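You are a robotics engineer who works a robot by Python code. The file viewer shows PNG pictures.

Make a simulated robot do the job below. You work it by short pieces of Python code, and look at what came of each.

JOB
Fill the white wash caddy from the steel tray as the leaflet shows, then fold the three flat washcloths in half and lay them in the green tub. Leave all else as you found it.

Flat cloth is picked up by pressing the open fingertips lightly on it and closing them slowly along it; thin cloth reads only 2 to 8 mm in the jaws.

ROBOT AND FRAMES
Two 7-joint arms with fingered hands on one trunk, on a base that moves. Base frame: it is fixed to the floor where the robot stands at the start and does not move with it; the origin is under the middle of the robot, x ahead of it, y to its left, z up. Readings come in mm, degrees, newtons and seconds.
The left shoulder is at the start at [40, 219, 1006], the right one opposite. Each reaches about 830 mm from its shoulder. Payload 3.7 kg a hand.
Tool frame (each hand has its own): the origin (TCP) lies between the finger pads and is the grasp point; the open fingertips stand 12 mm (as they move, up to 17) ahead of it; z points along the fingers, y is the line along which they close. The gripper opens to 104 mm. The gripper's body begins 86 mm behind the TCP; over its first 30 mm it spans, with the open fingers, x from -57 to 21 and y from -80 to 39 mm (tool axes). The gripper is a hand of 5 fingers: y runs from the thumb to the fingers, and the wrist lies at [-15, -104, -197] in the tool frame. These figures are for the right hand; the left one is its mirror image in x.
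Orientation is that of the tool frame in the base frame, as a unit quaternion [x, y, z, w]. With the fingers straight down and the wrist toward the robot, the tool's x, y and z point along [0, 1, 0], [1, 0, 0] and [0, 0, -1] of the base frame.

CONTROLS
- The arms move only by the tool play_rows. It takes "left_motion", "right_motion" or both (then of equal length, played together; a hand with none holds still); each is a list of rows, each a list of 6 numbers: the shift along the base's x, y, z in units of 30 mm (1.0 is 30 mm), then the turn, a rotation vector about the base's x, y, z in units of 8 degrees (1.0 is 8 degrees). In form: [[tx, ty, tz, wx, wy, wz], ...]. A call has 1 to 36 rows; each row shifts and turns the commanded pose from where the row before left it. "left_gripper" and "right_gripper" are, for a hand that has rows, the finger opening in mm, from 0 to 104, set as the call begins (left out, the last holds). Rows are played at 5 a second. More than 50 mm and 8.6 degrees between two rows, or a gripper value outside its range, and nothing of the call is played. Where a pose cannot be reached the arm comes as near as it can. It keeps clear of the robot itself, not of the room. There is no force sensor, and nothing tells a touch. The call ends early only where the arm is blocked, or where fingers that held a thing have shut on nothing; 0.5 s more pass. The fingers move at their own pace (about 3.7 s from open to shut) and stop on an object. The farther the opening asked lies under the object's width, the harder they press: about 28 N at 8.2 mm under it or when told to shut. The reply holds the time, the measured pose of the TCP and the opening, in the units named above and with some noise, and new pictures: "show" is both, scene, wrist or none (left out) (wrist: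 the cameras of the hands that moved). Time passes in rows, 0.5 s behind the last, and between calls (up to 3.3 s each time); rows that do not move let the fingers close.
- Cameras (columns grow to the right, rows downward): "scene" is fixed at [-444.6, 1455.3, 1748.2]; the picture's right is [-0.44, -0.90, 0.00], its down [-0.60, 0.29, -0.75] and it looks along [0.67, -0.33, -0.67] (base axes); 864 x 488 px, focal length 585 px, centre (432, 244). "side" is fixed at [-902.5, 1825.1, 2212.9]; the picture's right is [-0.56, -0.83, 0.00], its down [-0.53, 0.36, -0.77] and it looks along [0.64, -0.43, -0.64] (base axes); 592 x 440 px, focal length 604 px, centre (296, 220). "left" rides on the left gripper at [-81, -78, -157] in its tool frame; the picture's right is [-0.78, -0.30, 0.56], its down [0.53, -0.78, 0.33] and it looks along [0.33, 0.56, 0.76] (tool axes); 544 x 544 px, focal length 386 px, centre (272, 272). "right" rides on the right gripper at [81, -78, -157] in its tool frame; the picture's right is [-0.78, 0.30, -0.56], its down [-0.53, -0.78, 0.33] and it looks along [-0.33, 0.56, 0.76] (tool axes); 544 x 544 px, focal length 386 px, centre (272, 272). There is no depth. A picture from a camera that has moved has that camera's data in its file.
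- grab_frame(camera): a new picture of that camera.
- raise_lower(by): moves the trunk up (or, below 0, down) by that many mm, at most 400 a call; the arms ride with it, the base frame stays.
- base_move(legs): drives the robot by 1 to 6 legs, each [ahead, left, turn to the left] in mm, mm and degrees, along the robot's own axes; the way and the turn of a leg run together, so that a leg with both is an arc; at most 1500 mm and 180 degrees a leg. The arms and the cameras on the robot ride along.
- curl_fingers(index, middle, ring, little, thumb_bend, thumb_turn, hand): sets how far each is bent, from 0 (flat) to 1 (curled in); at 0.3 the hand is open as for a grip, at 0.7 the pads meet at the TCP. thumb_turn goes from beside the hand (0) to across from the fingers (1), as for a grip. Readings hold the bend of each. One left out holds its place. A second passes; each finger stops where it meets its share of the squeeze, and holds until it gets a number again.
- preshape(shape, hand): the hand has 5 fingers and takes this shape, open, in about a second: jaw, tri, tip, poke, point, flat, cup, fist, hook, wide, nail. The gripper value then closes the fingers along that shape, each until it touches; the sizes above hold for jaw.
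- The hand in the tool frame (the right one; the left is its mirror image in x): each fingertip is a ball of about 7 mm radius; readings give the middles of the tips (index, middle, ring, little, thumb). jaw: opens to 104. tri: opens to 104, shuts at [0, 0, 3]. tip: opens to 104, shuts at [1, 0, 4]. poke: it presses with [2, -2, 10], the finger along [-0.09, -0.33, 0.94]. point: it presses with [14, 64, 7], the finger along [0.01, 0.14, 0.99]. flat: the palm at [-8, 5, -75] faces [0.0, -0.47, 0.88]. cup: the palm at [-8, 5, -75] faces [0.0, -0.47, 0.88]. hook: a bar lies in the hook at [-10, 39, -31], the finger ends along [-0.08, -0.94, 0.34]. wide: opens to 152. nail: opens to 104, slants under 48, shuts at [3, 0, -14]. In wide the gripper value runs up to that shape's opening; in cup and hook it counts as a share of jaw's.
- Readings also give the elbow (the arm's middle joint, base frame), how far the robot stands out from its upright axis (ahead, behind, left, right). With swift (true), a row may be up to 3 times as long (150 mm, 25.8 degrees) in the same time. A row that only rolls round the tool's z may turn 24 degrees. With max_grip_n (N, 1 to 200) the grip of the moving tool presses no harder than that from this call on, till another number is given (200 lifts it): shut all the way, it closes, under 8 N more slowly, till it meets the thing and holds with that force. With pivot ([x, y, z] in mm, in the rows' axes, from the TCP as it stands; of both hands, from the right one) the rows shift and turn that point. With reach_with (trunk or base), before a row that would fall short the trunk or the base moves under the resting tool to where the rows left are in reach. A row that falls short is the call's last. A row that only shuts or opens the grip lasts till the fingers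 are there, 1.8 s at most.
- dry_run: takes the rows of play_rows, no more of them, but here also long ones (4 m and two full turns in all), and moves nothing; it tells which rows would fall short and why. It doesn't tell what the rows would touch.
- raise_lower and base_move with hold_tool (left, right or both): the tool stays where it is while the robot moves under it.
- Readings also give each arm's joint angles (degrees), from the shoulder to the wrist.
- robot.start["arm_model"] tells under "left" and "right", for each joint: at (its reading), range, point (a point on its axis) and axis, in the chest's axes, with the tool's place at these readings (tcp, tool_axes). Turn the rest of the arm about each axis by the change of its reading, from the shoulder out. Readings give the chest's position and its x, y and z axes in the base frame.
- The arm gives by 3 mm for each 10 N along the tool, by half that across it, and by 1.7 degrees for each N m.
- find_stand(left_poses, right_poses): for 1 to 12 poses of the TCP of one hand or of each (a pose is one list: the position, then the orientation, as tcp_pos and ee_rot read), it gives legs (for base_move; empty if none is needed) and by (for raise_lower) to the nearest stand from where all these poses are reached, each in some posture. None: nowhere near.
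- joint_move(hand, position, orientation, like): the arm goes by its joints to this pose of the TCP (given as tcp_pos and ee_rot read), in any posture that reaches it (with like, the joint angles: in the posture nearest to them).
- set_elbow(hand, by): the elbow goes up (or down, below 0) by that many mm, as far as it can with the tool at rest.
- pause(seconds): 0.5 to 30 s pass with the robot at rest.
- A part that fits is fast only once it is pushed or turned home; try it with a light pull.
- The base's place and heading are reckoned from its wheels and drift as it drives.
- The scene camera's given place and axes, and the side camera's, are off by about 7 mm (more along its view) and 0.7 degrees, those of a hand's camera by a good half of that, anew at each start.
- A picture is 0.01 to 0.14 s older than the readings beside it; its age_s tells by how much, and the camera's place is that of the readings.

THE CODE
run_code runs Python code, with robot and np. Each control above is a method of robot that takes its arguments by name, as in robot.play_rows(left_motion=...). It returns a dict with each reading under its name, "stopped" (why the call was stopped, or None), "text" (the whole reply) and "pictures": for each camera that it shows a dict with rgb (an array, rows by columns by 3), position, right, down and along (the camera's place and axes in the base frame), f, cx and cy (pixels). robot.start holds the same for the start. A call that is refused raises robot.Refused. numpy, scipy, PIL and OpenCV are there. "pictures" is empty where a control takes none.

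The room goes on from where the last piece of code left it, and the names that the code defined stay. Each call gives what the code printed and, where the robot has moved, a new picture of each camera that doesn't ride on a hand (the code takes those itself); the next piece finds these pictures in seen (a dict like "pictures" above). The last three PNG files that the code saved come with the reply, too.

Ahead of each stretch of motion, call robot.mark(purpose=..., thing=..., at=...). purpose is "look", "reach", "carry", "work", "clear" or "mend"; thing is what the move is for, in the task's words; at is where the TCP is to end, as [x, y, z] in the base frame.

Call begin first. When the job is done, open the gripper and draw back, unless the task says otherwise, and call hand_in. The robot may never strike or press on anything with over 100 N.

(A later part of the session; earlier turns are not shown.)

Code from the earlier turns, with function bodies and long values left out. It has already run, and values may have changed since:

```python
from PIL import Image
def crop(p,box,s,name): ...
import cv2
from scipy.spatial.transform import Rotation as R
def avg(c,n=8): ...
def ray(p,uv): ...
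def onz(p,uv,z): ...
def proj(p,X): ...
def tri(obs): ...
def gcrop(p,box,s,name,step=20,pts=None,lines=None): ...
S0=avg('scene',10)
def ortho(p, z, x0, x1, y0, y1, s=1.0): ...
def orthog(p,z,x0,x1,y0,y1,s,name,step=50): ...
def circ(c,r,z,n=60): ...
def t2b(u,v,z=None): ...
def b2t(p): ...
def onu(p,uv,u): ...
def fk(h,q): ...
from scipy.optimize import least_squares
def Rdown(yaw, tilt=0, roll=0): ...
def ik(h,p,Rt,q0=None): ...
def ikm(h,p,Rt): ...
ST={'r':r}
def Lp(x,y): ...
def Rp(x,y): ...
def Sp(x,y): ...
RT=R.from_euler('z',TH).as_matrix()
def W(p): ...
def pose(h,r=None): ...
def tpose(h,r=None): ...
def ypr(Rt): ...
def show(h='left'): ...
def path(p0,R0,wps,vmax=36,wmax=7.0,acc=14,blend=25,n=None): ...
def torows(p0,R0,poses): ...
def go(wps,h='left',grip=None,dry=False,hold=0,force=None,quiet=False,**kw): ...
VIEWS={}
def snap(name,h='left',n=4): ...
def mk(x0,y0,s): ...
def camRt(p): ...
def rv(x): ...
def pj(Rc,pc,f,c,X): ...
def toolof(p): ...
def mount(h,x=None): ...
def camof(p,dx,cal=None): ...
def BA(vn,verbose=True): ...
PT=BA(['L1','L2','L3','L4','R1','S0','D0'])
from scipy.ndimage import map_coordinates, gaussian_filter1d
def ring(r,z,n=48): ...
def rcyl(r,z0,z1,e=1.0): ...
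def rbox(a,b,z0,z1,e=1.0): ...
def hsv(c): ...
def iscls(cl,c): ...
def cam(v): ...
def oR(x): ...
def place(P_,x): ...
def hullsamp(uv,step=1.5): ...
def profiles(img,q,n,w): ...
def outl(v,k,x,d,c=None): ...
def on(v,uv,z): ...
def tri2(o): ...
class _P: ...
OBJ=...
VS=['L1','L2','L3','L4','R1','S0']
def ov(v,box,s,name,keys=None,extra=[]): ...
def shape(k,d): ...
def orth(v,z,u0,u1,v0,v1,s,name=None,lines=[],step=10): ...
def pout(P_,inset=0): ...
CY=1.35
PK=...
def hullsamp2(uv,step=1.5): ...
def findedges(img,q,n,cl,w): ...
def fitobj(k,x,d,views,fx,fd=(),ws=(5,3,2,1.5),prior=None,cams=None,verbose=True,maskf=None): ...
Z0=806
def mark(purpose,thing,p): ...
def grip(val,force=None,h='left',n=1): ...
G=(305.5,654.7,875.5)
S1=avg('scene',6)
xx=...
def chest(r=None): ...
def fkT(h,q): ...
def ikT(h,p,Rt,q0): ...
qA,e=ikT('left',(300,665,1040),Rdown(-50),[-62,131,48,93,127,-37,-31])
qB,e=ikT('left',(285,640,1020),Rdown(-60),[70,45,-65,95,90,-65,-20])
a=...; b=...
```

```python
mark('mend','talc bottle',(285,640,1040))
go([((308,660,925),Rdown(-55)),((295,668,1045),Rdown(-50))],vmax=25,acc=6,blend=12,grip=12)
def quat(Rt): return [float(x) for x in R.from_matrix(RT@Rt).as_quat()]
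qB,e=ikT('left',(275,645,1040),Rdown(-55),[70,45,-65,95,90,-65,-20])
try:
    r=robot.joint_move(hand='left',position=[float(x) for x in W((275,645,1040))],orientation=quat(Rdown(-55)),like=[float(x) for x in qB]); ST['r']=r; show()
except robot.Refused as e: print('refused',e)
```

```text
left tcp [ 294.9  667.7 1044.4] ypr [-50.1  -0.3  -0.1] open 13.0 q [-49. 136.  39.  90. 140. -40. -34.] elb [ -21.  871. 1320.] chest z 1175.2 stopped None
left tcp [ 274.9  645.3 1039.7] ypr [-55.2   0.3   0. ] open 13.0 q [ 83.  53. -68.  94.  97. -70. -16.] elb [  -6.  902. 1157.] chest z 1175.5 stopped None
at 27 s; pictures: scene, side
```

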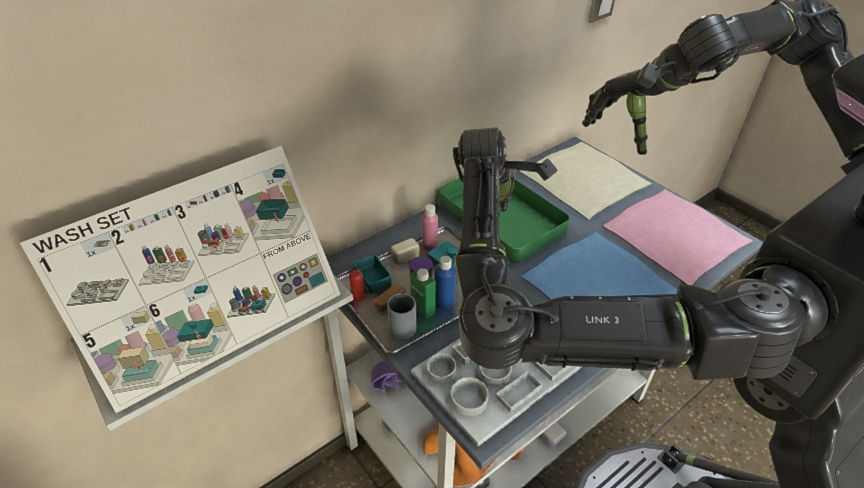

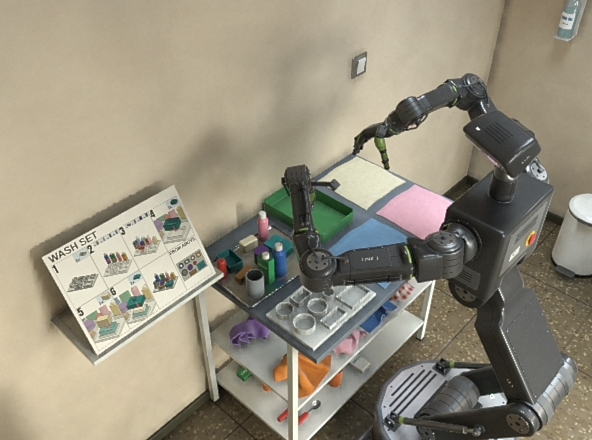

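```python
_go=go
def go(wps,h='left',**kw):
    p0,R0=tpose(h); pk={k:v for k,v in kw.items() if k in('vmax','wmax','acc','blend','n')}
    t=robot.dry_run(**{h+'_motion':torows(p0,R0,path(p0,R0,wps,**pk))})['text']
    if kw.get('dry'): print(t); return
    if not t.startswith('every row is in reach'): raise RuntimeError(t)
    r=_go(wps,h=h,**kw); e=np.linalg.norm(tpose(h)[0]-np.array(wps[-1][0]))
    if r['stopped'] or e>4: print(r['text']); raise RuntimeError('off by %.1f'%e)
    return r
CAD=np.array([120.3,741.6,802,CY,0,0]); CADD=(194.8,299.6,10.2)
def rimsamp(P_,step=2.5):
    q=pout(P_); out=[];tg=[]
    for a,b in zip(q[:-1],q[1:]):
        l=np.linalg.norm(b-a); n=max(1,int(l/step)); ts=(np.arange(n)+.5)/n
        if len(P_)!=4: ts=ts[(ts*l>3)&((1-ts)*l>3)]
        out+=[a+(b-a)*t for t in ts]; tg+=[(b-a)/l]*len(ts)
    return np.array(out),np.array(tg)
def brightedges(img,q,n,w,vin=.55):
    t,pr=profiles(img,q,n,w); g=-gaussian_filter1d(pr.mean(2),2.5,axis=1,order=1)*4; N=len(t)
    H,S_,V_=hsv(pr.reshape(-1,3)).T; S_=S_.reshape(len(q),N);V_=V_.reshape(len(q),N)
    ok=np.zeros(S_.shape,bool); ok[:,12:N-12]=(S_[:,8:N-16]<.17)&(V_[:,8:N-16]>vin)&(S_[:,21:N-3]<.3)&(V_[:,21:N-3]>.2)
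    pk=np.zeros_like(ok); pk[:,1:-1]=(g[:,1:-1]>=g[:,:-2])&(g[:,1:-1]>g[:,2:])
    sc=g*(ok&pk); j=sc.argmax(1); good=(sc.max(1)>5)&(q[:,0]>5)&(q[:,1]>5)&(q[:,0]<img.shape[1]-5)&(q[:,1]<img.shape[0]-5)
    return q+n*t[j][:,None],good
HANDM=np.array([[0,275],[135,185],[200,192],[245,205],[295,270],[262,305],[225,310],[265,395],[335,400],[345,470],[215,470],[135,420],[60,544],[0,544]],np.int32)
_hm=np.zeros((544,544),np.uint8); cv2.fillPoly(_hm,[HANDM],1)
def nohand(v,e):
    if v[0]!='L': return np.ones(len(e),bool)
    return _hm[np.clip(e[:,1].astype(int),0,543),np.clip(e[:,0].astype(int),0,543)]==0
def register(v,keys=(),pockets=None,ws=(5,3,2,1.5),dx0=None,sg=(2.0,.25),excl=[]):
    p=VIEWS[v]; dx=np.zeros(6) if dx0 is None else np.array(dx0); img=p['rgb']; ctr=dx.copy()
    for w in ws:
        p['dx']=dx; c=cam(v); XS=[];ES=[];NS=[]
        def add(X,e,n,m):
            m=m&nohand(v,e)
            for H in excl: m&=~_P(H).contains_points(e,radius=8)
            XS.append(X[m]);ES.append(e[m]);NS.append(n[m])
        for k in keys:
            sh=shape(k,OBJ[k][1])
            for cl,P_ in sh:
                X=place(P_,OBJ[k][0])
                if ((X-c[1])@c[0])[:,2].min()<30: continue
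                q,n,ia,ib,wt=hullsamp2(pj(*c,X),2.5)
                if len(q)>1500: continue
                e,m=findedges(img,q,n,cl,w); add(X[ia]*(1-wt[:,None])+X[ib]*wt[:,None],e,n,m)
        for k in (PK if pockets is None else pockets):
            X,T=rimsamp(PK[k]); 
            if ((X-c[1])@c[0])[:,2].min()<30: continue
            q=pj(*c,X); t=pj(*c,X+T*.5)-q; n=np.stack([t[:,1],-t[:,0]],-1); n/=np.linalg.norm(n,axis=1)[:,None]
            n*=np.sign(((q-pj(*c,np.array(PK[k][:3])))*n).sum(1))[:,None]
            e,m=brightedges(img,q,n,w); add(X,e,n,m)
        X=np.vstack(XS);E=np.vstack(ES);N=np.vstack(NS)
        def f(d):
            Rc,pc=camof(p,d); return np.r_[((pj(Rc,pc,c[2],c[3],X)-E)*N).sum(1),2*(d-ctr)[:3]/sg[0],2*(d-ctr)[3:]/sg[1]]
        s=least_squares(f,dx,loss='cauchy',f_scale=max(.5,w/3)); dx=s.x
    p['dx']=dx; print('reg',v,dx.round(2),'n',len(X),'med',np.median(np.abs(s.fun)).round(2)); return dx
def pkl(v,ks=None): return [pj(*cam(v),pout(PK[k])) for k in (ks or PK) if ((pout(PK[k])-cam(v)[1])@cam(v)[0])[:,2].min()>30]
go([((288,636,940),Rdown(-60))],grip=62,vmax=20,acc=7)
snap('L7'); register('L7',['blue','lid','purple','green'])
OBJ['talc']=fitobj('talc',*OBJ['talc'],['L7'],[0,1,3],ws=(8,6,4,3,2))
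ov('L7',(0,0,544,544),2,'a.png',extra=pkl('L7'))
```

```text
left tcp [288.  635.5 939.6] ypr [-59.6  -0.4  -0.2] open 60.5 q [ 73.  50. -72.  89.  94. -61. -26.] elb [1.000e+00 8.900e+02 1.119e+03] chest z 1176.1 stopped None
reg L7 [ 1.47 -3.29  3.53  0.04 -0.64 -0.43] n 118 med 0.23
talc [289.5 635.6 805.9 -58.6   0.    0. ] [37.5 37.  79.4 11.1 92.3  3.2] n 249 med 0.24
at 28 s; pictures: scene, side, a.png
```

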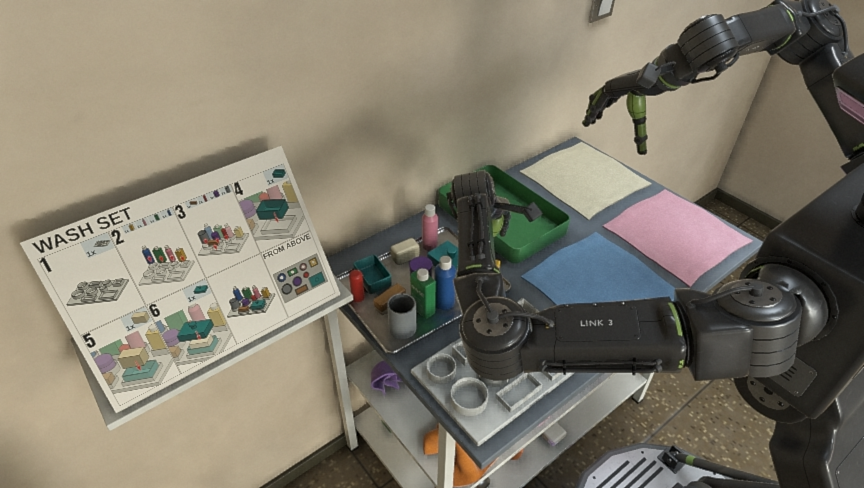

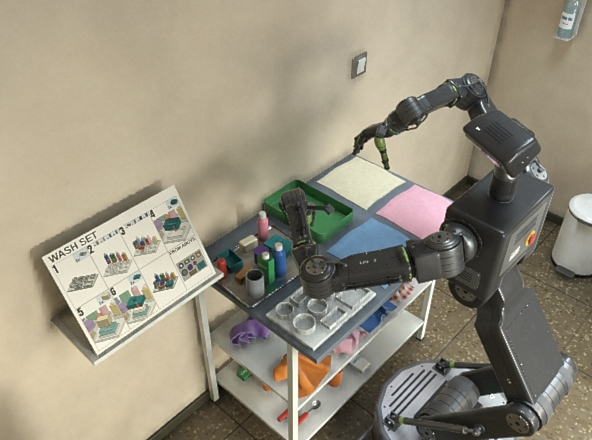

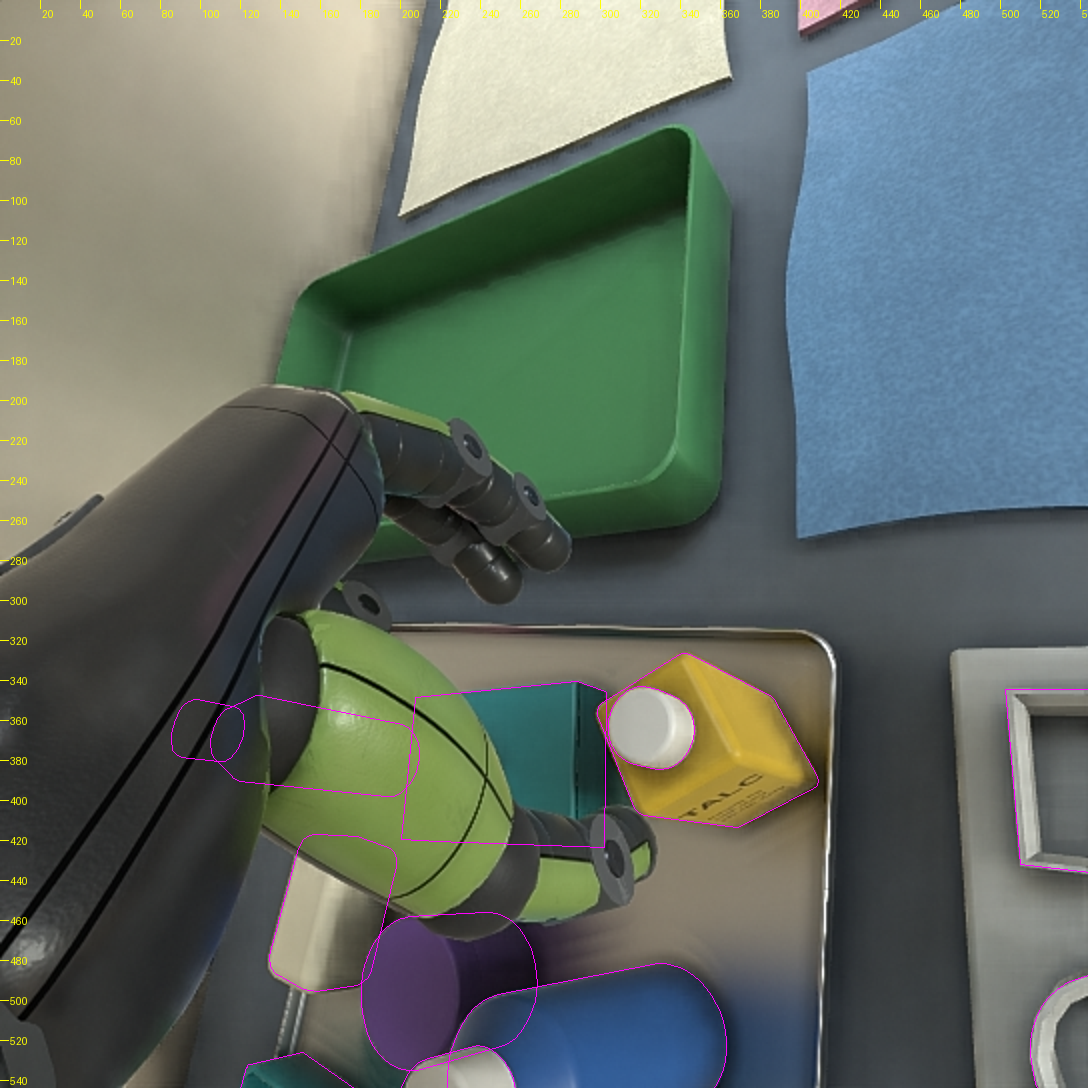

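```python
_tpose=tpose
def tpose(h,r=None):
    if r is None:
        for p in reversed(list(VIEWS.values())):
            if p.get('h')==h and p.get('r') is ST['r']: return toolof(p)
    return _tpose(h,r)
def truetool(v):
    pt,Rt=toolof(VIEWS[v]); dx=VIEWS[v]['dx']; return pt+dx[:3],rv(dx[3:])@Rt
def told(dx,p,Rt): return (np.array(p,float)-dx[:3],None if Rt is None else rv(-dx[3:])@Rt)
dx=VIEWS['L7']['dx']; x=OBJ['talc'][0]
G=(x[0],x[1],875.5); mark('reach','talc bottle',G)
go([told(dx,(x[0],x[1],915),Rdown(x[3])),told(dx,G,None)],vmax=20,acc=8,blend=10)
snap('L8',n=2); register('L8',['blue','lid','purple'],dx0=dx)
xx,_=fitobj('talc',*OBJ['talc'],['L8'],[0,1,3],ws=(6,4,3,2))
pt,Rt=truetool('L8'); off=Rt.T@(np.r_[xx[:2],pt[2]]-pt); print('talc in tool',off.round(1))
if np.abs(off).max()<3:
    grip(0,10); snap('L9',n=3); VIEWS['L9']['dx']=VIEWS['L8']['dx']
    xx,_=fitobj('talc',xx,OBJ['talc'][1],['L9'],[0,1,3],ws=(6,4,3,2)); OBJ['talc']=(xx,OBJ['talc'][1])
    ov('L9',(180,200,480,500),3.5,'a.png')
```

```text
left tcp [288.6 639.3 873.2] ypr [-58.3  -0.3  -0.6] open 60.5 q [ 66.  49. -72.  86.  92. -55. -29.] elb [  -5.  887. 1091.] chest z 1176.1 stopped None
reg L8 [ 2.55 -3.9   3.41  0.05 -0.67 -0.4 ] n 99 med 0.24
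talc [289.3 635.6 805.9 -58.4   0.    0. ] [37.5 37.  79.4 11.1 92.3  3.2] n 233 med 0.25
talc in tool [-1.3 -1.2 -0. ]
left tcp [288.6 639.2 873. ] ypr [-58.3  -0.3  -0.6] open 34.5 q [ 66.  49. -72.  86.  92. -55. -29.] elb [  -5.  886. 1091.] chest z 1176.1 stopped None
[[-8.4, 23.3, 4.0], [8.9, 22.1, 4.0], [24.6, -8.0, -60.5], [35.0, -7.3, -66.2], [0.2, -26.7, 3.5]]
talc [288.9 636.2 805.9 -57.6   0.    0. ] [37.5 37.  79.4 11.1 92.3  3.2] n 184 med 0.25
at 32 s; pictures: scene, side, a.png
```

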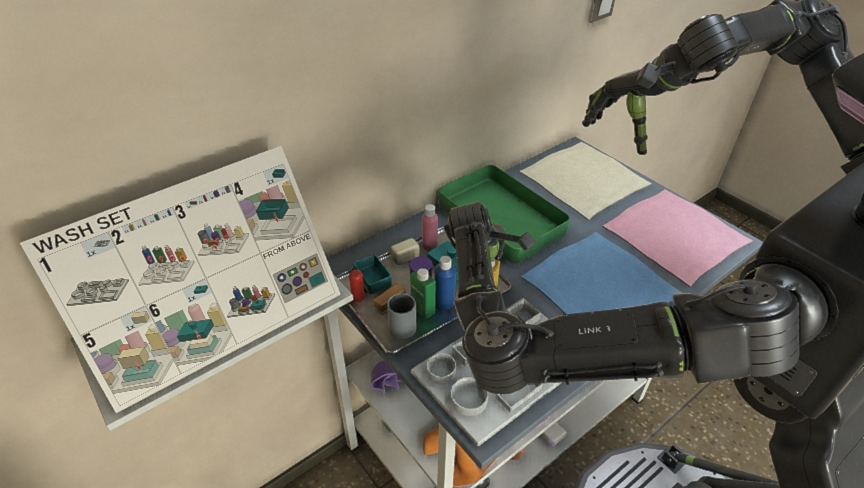

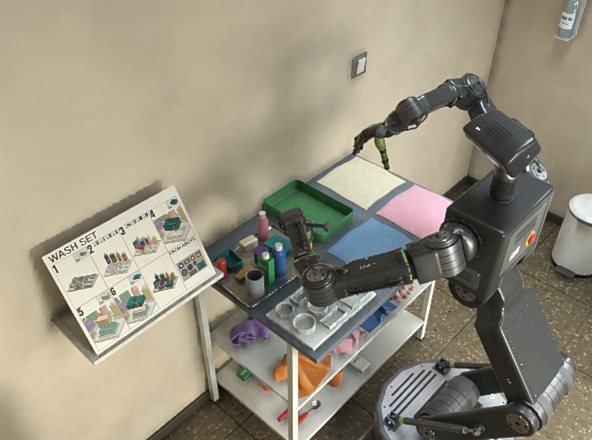

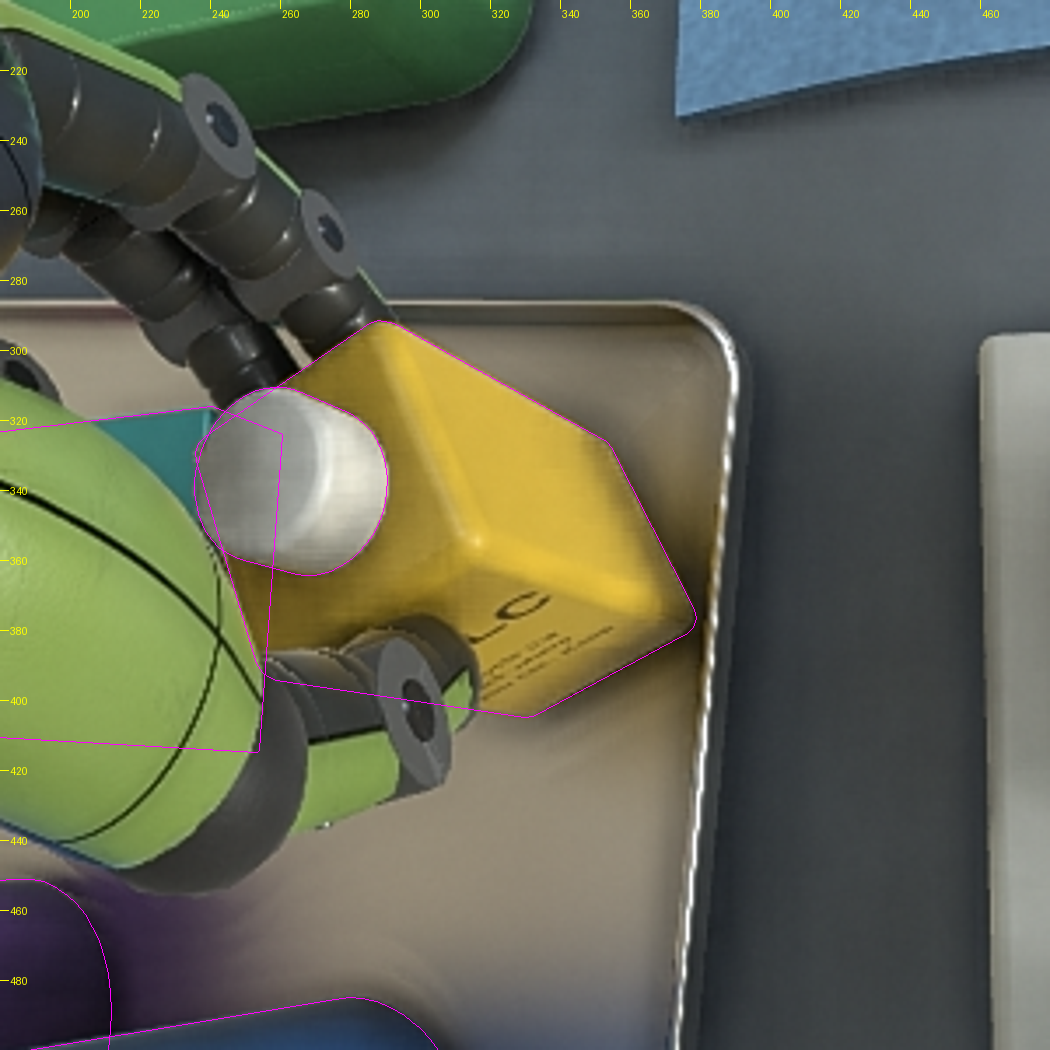

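```python
def sethold(k,v,x=None):
    x=OBJ[k][0] if x is None else x; pt,Rt=truetool(v); ST['hold']=(Rt.T@(x[:3]-pt),Rt.T@oR(x)); print('hold',ST['hold'][0].round(1))
def toolfor(p,yaw):
    hp,hR=ST['hold']; Rt=oR([0,0,0,yaw,0,0])@hR.T; return np.array(p,float)-Rt@hp,Rt
def heldpose(v):
    pt,Rt=truetool(v); hp,hR=ST['hold']; e=R.from_matrix(Rt@hR).as_euler('ZYX',degrees=True); return np.r_[pt+Rt@hp,e[0],e[2],e[1]]
def refit_held(k,v,round_=False,ws=(6,4,3,2,1.5),views=None,sz=.5,st=2.0):
    x0=heldpose(v); d=OBJ[k][1]
    x,_=fitobj(k,x0,d,views or [v],[0,1,2,4,5]+([] if round_ else [3]),ws=ws,prior=lambda x:np.r_[(x[2]-x0[2])/sz*np.ones(6)*.4,(x[4:]-x0[4:])/st])
    print('pred',x0.round(1)); OBJ[k]=(x,d); sethold(k,v); return x
sethold('talc','L9'); dx=VIEWS['L9']['dx']
pk=PK['talc']; tp,tR=toolfor((pk[0],pk[1],846),CY); p0,R0=truetool('L9')
mark('carry','talc bottle',tp-[0,0,34])
go([told(dx,p0+[0,0,42],R0),told(dx,tp+[25,0,8],tR),told(dx,tp,tR)],vmax=28,acc=9,blend=22)
snap('L10'); ex=outl('L9','talc',*OBJ['talc']); register('L10',['blue','green'],dx0=dx,excl=ex,sg=(3,.4))
x=refit_held('talc','L10')
ov('L10',(140,170,544,544),3,'a.png',extra=pkl('L10'))
```

```text
hold [-1.3 -2.1 70.4]
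left tcp [178.9 640.3 912.6] ypr [ 0.7 -0.7 -0.1] open 34.3 q [ 64.  59. -75. 131.  41. -81.  73.] elb [ -46.  921. 1105.] chest z 1177.0 stopped None
reg L10 [ 2.93 -3.08  0.56 -0.02  0.34 -0.39] n 157 med 0.24
talc [1.789e+02 6.358e+02 8.429e+02 2.100e+00 2.000e-01 6.000e-01] [37.5 37.  79.4 11.1 92.3  3.2] n 150 med 0.17
pred [ 1.786e+02  6.358e+02  8.429e+02  1.400e+00 -2.000e-01  1.000e+00]
hold [-1.3 -1.8 70.3]
at 35 s; pictures: scene, side, a.png
```

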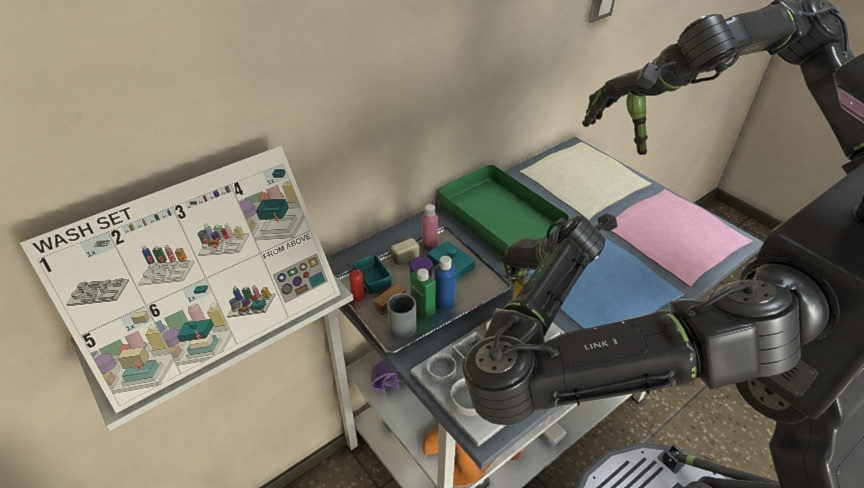

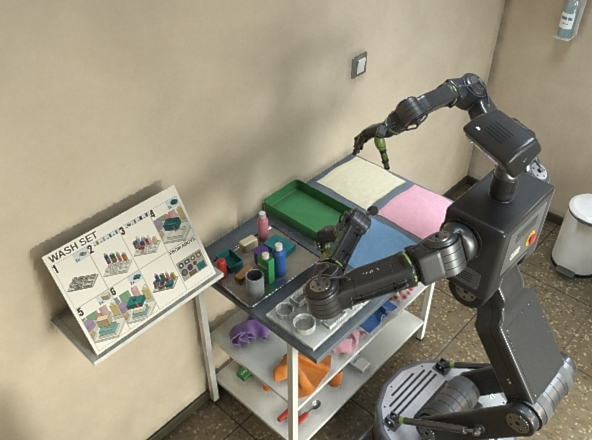

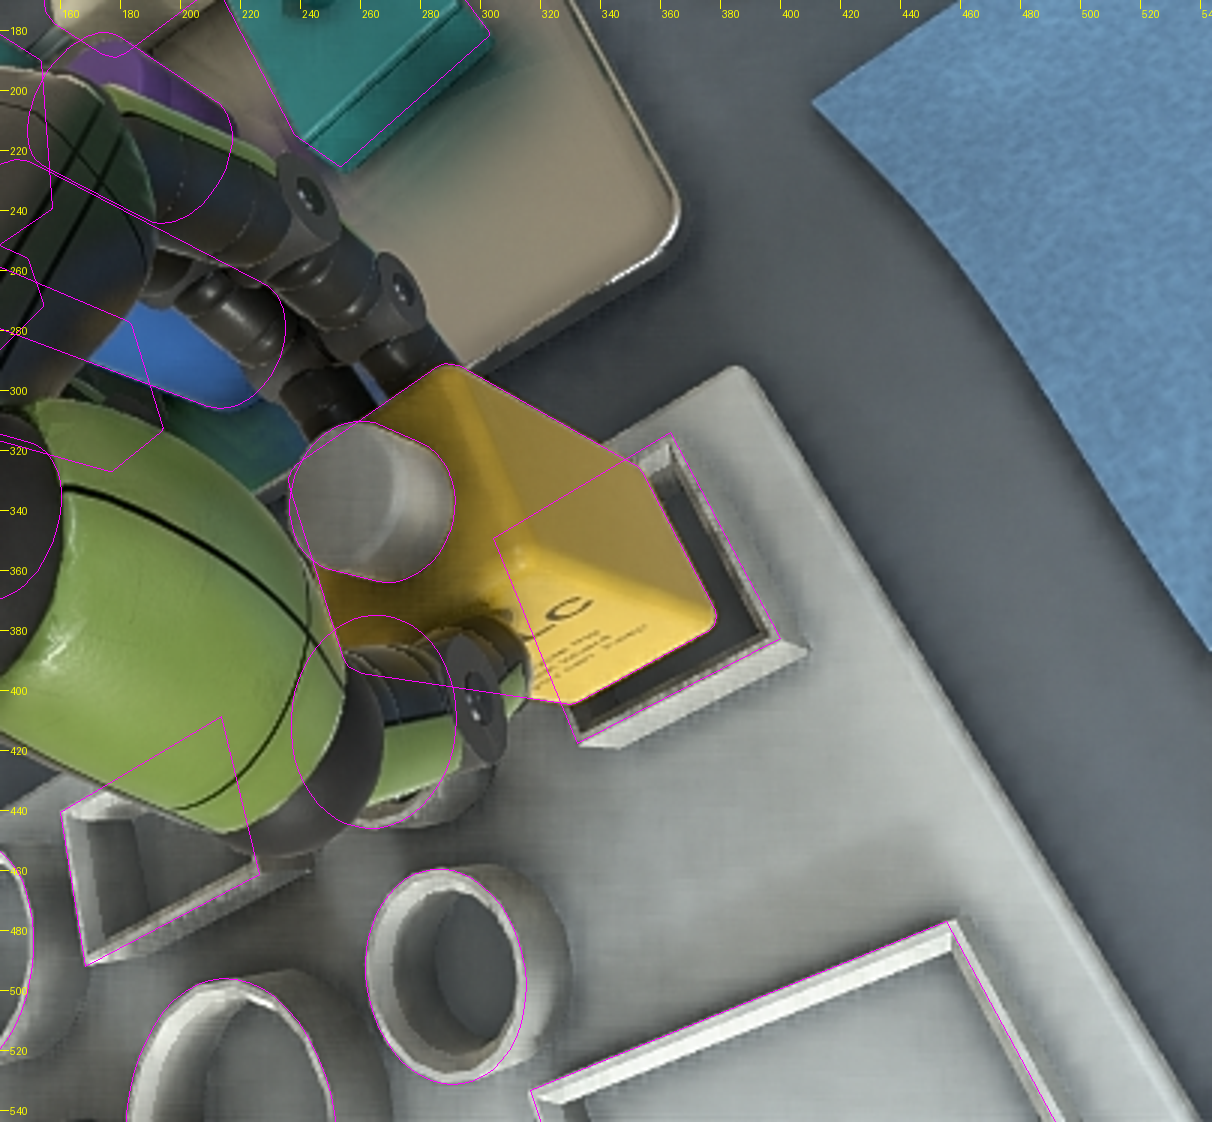

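```python
np.set_printoptions(suppress=True,linewidth=160)
PK['box']=[70.3,652.9,827,64,91.5,CY]
def insert(k,v,pk,yaw,zb,vmax=12,acc=5):
    dx=VIEWS[v]['dx']; x=OBJ[k][0]; z1=max(pk[2]+2,x[2]-5)
    a,Ra=toolfor((pk[0],pk[1],z1),yaw); b,_=toolfor((pk[0],pk[1],zb),yaw)
    return go([told(dx,a,Ra),told(dx,b,Ra)],vmax=vmax,acc=acc,blend=2)
insert('talc','L10',PK['talc'],CY,812)
snap('L11'); register('L11',['blue','lid'],dx0=VIEWS['L10']['dx'],excl=ex)
x=refit_held('talc','L11',sz=5)
ov('L11',(140,170,544,544),3,'a.png',extra=pkl('L11'))
```

```text
left tcp [179.4 639.3 883. ] ypr [ 0.1 -0.   0. ] open 34.3 q [ 62.  59. -79. 129.  35. -77.  74.] elb [ -48.  920. 1095.] chest z 1176.4 stopped None
reg L11 [ 1.9  -2.88  2.44 -0.58 -0.54 -0.57] n 223 med 0.43
talc [180.  634.7 815.5   1.6   0.1  -1. ] [37.5 37.  79.4 11.1 92.3  3.2] n 112 med 0.11
pred [180.3 634.5 814.9   1.3  -0.3  -0.9]
hold [-1.1 -2.1 69.7]
at 37 s; pictures: scene, side, a.png
```

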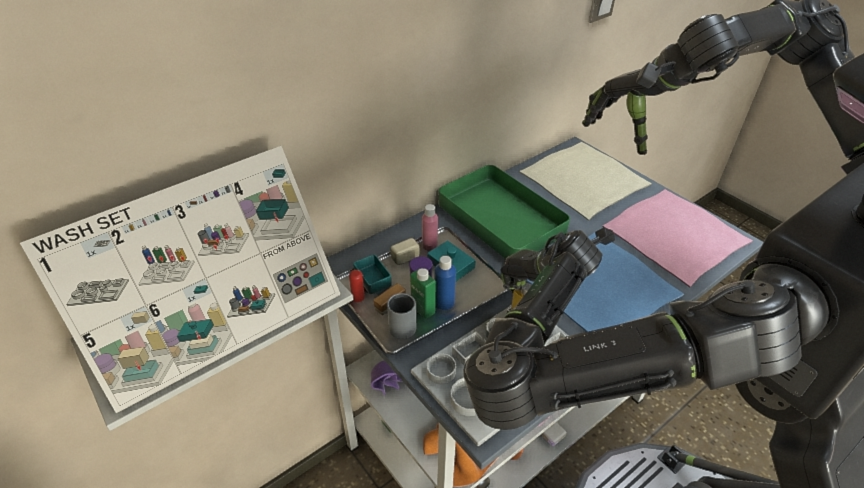

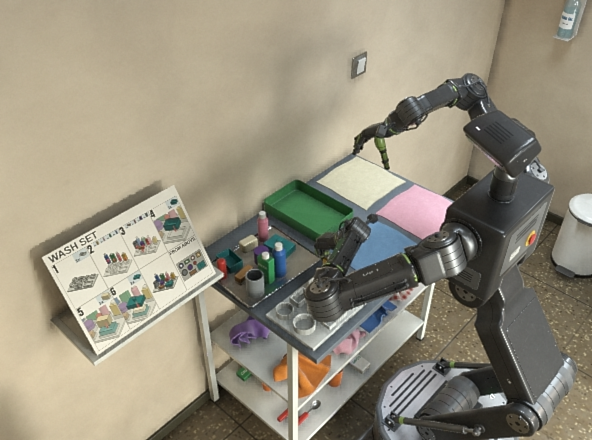

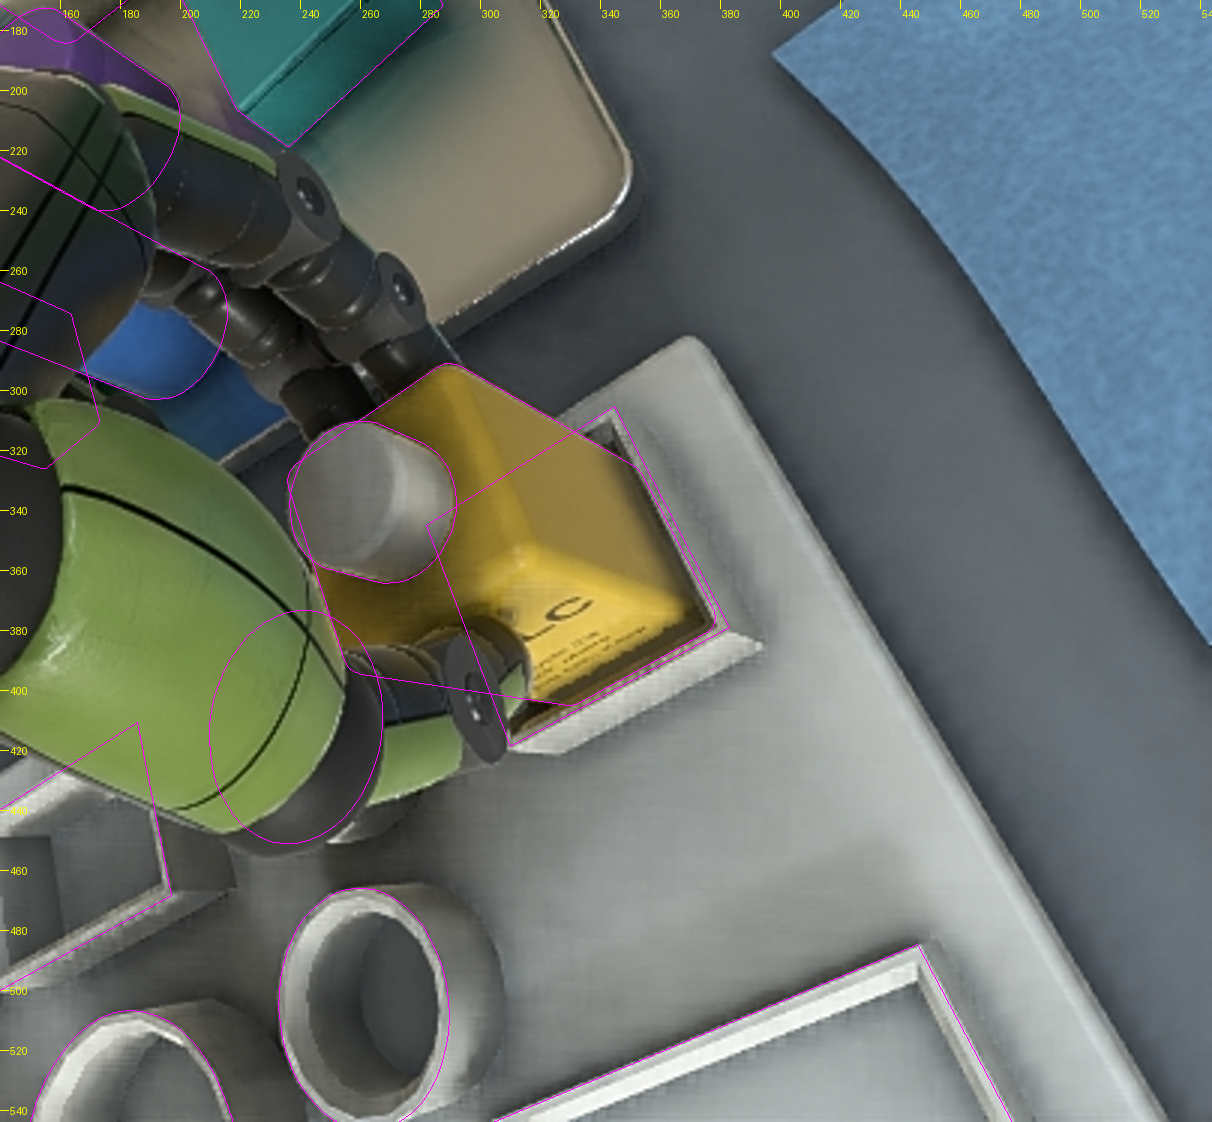

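```python
def release(val,thing,dz=-1.0,h='left'):
    mark('clear',thing,tpose(h)[0]+[0,0,50])
    r=robot.play_rows(**{h+'_motion':[[0,0,dz/30,0,0,0]],h+'_gripper':val}); ST['r']=r
    if r[h+'_opening']<val-8: r=robot.play_rows(**{h+'_motion':[[0]*6]}); ST['r']=r
    show(h)
release(56,'talc bottle',dz=-1.5)
OBJ['talc']=(np.array([179.5,634.8,812,CY,0,0]),OBJ['talc'][1])
dx=VIEWS['L10']['dx']; p0,R0=tpose('left'); x=OBJ['pink'][0]
mark('reach','pink bottle',(x[0],x[1],884))
go([(p0+[0,0,55],R0),((260,648,965),Rdown(0)),told(dx,(x[0]-8,x[1],952),Rdown(0))],grip=62,blend=25)
snap('L12'); register('L12',['lid','soap'],dx0=dx,sg=(3,.4),ws=(8,5,3,2,1.5))
xx,_=fitobj('pink',*OBJ['pink'],['L12'],[0,1],ws=(6,4,3,2))
ov('L12',(0,0,544,544),2,'a.png')
```

```text
left tcp [179.1 639.5 881. ] ypr [ 0.1 -0.   0. ] open 55.7 q [ 62.  59. -79. 129.  35. -77.  74.] elb [ -48.  920. 1094.] chest z 1176.4 stopped None
left tcp [467.5 653.9 951.4] ypr [ 0.1  0.2 -0.1] open 60.5 q [ 80.  24. -72.  51.  57. -61.  28.] elb [  85.  772. 1131.] chest z 1176.1 stopped None
reg L12 [ 2.89  8.03 12.06 -6.66  0.32 -0.31] n 174 med 0.22
pink [475.1 650.3 806.    0.    0.    0. ] [ 17.9  87.6  97.7  11.3 115.9] n 50 med 0.87
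at 41 s; pictures: scene, side, a.png
```

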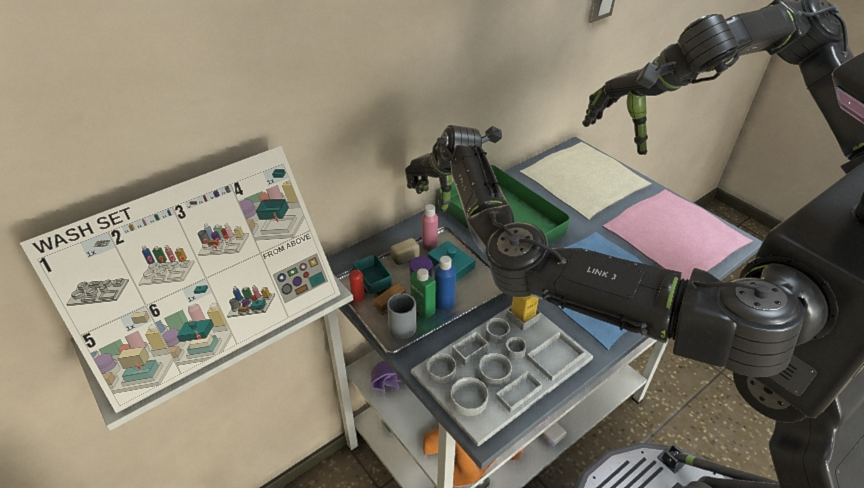

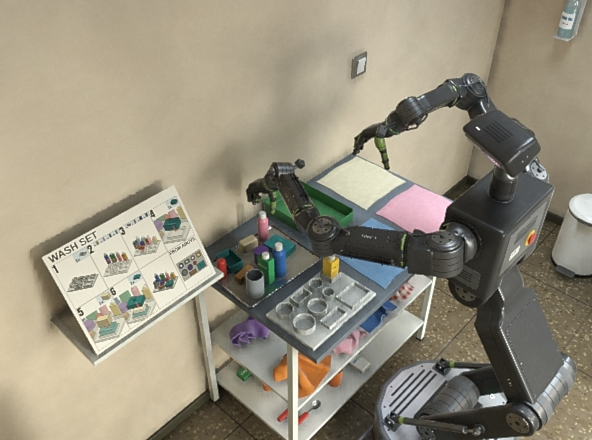

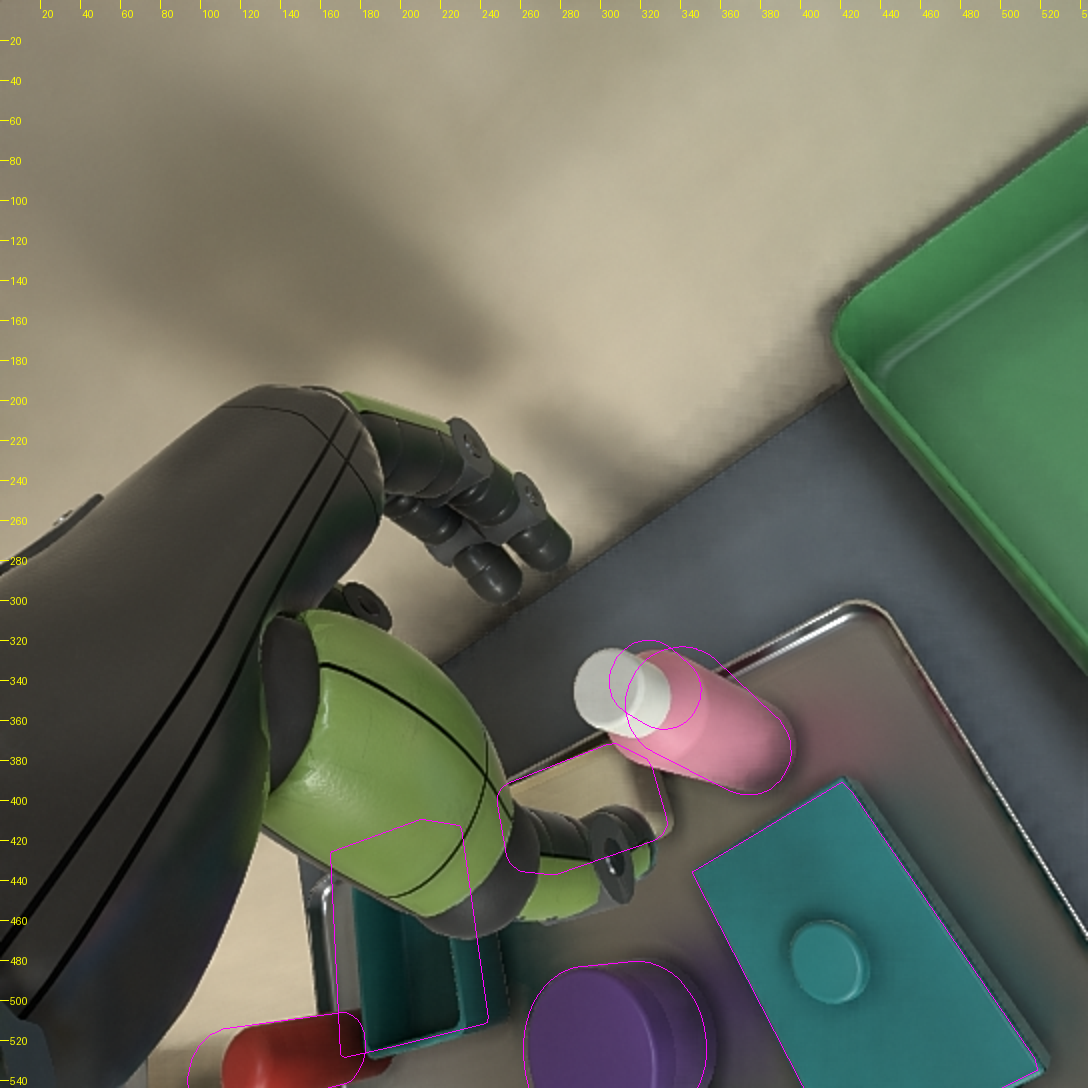

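```python
def rob(r,c): return np.sign(r)*c*np.sqrt(np.log1p((r/c)**2))
def register(v,keys=(),pockets=None,ws=(5,3,2,1.5),dx0=None,sg=(2.0,.25),excl=[],points={}):
    p=VIEWS[v]; dx=np.zeros(6) if dx0 is None else np.array(dx0); img=p['rgb']; ctr=dx.copy()
    for w in ws:
        p['dx']=dx; c=cam(v); XS=[];ES=[];NS=[]
        def add(X,e,n,m):
            m=m&nohand(v,e)
            for H in excl: m&=~_P(H).contains_points(e,radius=8)
            XS.append(X[m]);ES.append(e[m]);NS.append(n[m])
        for k in keys:
            sh=shape(k,OBJ[k][1])
            for i,(cl,P_) in enumerate(sh):
                X=place(P_,OBJ[k][0])
                if ((X-c[1])@c[0])[:,2].min()<30: continue
                q,n,ia,ib,wt=hullsamp2(pj(*c,X),2.5)
                if len(q)>1500: continue
                e,m=findedges(img,q,n,cl,w)
                if i==0 and len(sh)>1: m&=~_P(pj(*c,place(sh[1][1],OBJ[k][0]))).contains_points(q,radius=6)
                add(X[ia]*(1-wt[:,None])+X[ib]*wt[:,None],e,n,m)
        for k in (PK if pockets is None else pockets):
            X,T=rimsamp(PK[k]); 
            if ((X-c[1])@c[0])[:,2].min()<30: continue
            q=pj(*c,X); t=pj(*c,X+T*.5)-q; n=np.stack([t[:,1],-t[:,0]],-1); n/=np.linalg.norm(n,axis=1)[:,None]
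            n*=np.sign(((q-pj(*c,np.array(PK[k][:3])))*n).sum(1))[:,None]
            e,m=brightedges(img,q,n,w); add(X,e,n,m)
        X=np.vstack(XS);E=np.vstack(ES);N=np.vstack(NS)
        def f(d):
            Rc,pc=camof(p,d); pr=[3*(pj(Rc,pc,c[2],c[3],PT[k])-uv) for k,uv in points.items()]
            return np.concatenate([rob(((pj(Rc,pc,c[2],c[3],X)-E)*N).sum(1),max(.6,w/3)),2*(d-ctr)[:3]/sg[0],2*(d-ctr)[3:]/sg[1]]+pr)
        s=least_squares(f,dx); dx=s.x
    p['dx']=dx; print('reg',v,dx.round(2),'n',len(X),'med',np.median(np.abs(s.fun)).round(2)); return dx
register('L11',['blue','purple'],dx0=VIEWS['L10']['dx'],excl=ex); print(heldpose('L11').round(1))
register('L12',['lid','soap','pink','purple','red','box'],dx0=VIEWS['L8']['dx'],sg=(3,.4),ws=(8,5,3,2,1.5))
xx,_=fitobj('pink',*OBJ['pink'],['L12'],[0,1],ws=(6,4,3,2))
ov('L12',(160,260,544,544),3,'a.png')
```

```text
reg L11 [ 2.77 -3.09  0.4  -0.04  0.35 -0.53] n 134 med 0.26
[179.8 635.2 813.4   1.6   0.7  -0.1]
reg L12 [ 2.31 -5.61  5.55 -0.42 -0.39 -0.07] n 371 med 0.45
pink [478.5 650.6 806.    0.    0.    0. ] [ 17.9  87.6  97.7  11.3 115.9] n 198 med 0.46
at 41 s; pictures: a.png
```

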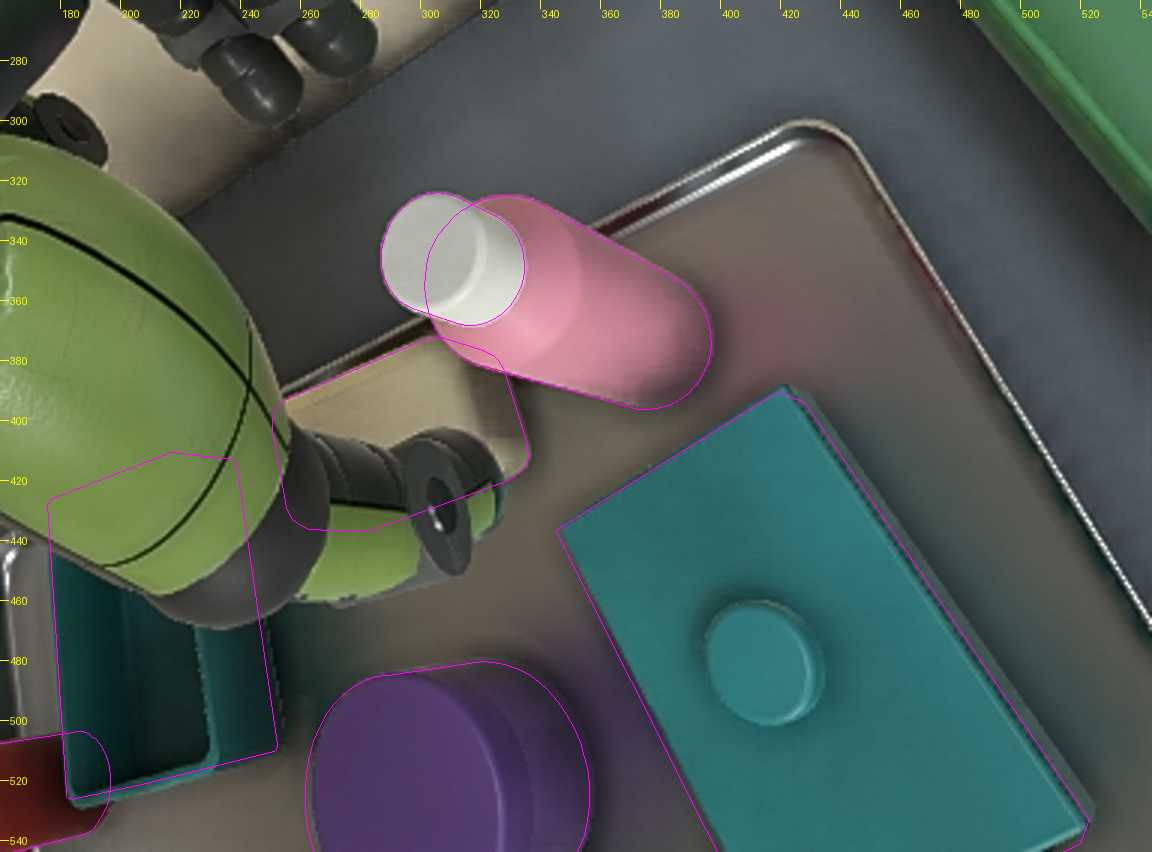

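```python
def descend_grip(k,vh,zg,yaw,force,keys,zmid=30,tol=3.5,fx=(0,1),opening=None,xy=None,ws=(6,4,3,2)):
    dx=VIEWS[vh]['dx']; x=OBJ[k][0]; c=x[:2] if xy is None else xy; G=(c[0],c[1],zg); Rt=Rdown(yaw) if np.isscalar(yaw) else yaw
    go([told(dx,(c[0],c[1],zg+zmid),Rt),told(dx,G,None)],vmax=20,acc=8,blend=8,grip=opening)
    v=vh+'a'; snap(v,n=2); register(v,keys,dx0=dx,sg=(1,.2))
    xx,_=fitobj(k,*OBJ[k],[v],fx,ws=ws)
    pt,Rt=truetool(v); off=Rt.T@(np.r_[xx[:2]+(c-x[:2]),pt[2]]-pt); print('in tool',off.round(1))
    if np.abs(off).max()>tol: raise RuntimeError('not centred')
    grip(0,force); v2=vh+'b'; snap(v2,n=3); VIEWS[v2]['dx']=VIEWS[v]['dx']
    xx,_=fitobj(k,xx,OBJ[k][1],[v2],fx,ws=ws); OBJ[k]=(xx,OBJ[k][1]); sethold(k,v2); return v2
OBJ['pink']=(xx,OBJ['pink'][1])
v=descend_grip('pink','L12',884,0,10,['pink','soap','purple'],zmid=48)
ov(v,(180,200,544,544),3,'a.png')
```

```text
left tcp [476.2 656.8 878.4] ypr [ 0.1 -0.3  0.4] open 60.5 q [ 74.  20. -71.  40.  56. -53.  24.] elb [  87.  746. 1101.] chest z 1176.1 stopped None
reg L12a [ 3.28 -5.91  5.35 -0.34 -0.43 -0.13] n 103 med 0.31
pink [478.6 650.8 806.    0.    0.    0. ] [ 17.9  87.6  97.7  11.3 115.9] n 154 med 0.38
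in tool [-0.2 -1.1 -0. ]
left tcp [476.1 656.7 878.1] ypr [ 0.1 -0.3  0.4] open 27.9 q [ 74.  20. -71.  40.  56. -53.  24.] elb [  87.  746. 1100.] chest z 1176.1 stopped None
[[-8.5, 18.7, 4.3], [9.2, 18.2, 4.3], [24.1, -6.4, -61.4], [36.2, -7.4, -67.1], [0.1, -23.6, 3.4]]
pink [479.2 650.6 806.    0.    0.    0. ] [ 17.9  87.6  97.7  11.3 115.9] n 124 med 0.24
hold [-0.5 -0.5 77.4]
at 46 s; pictures: scene, side, a.png
```

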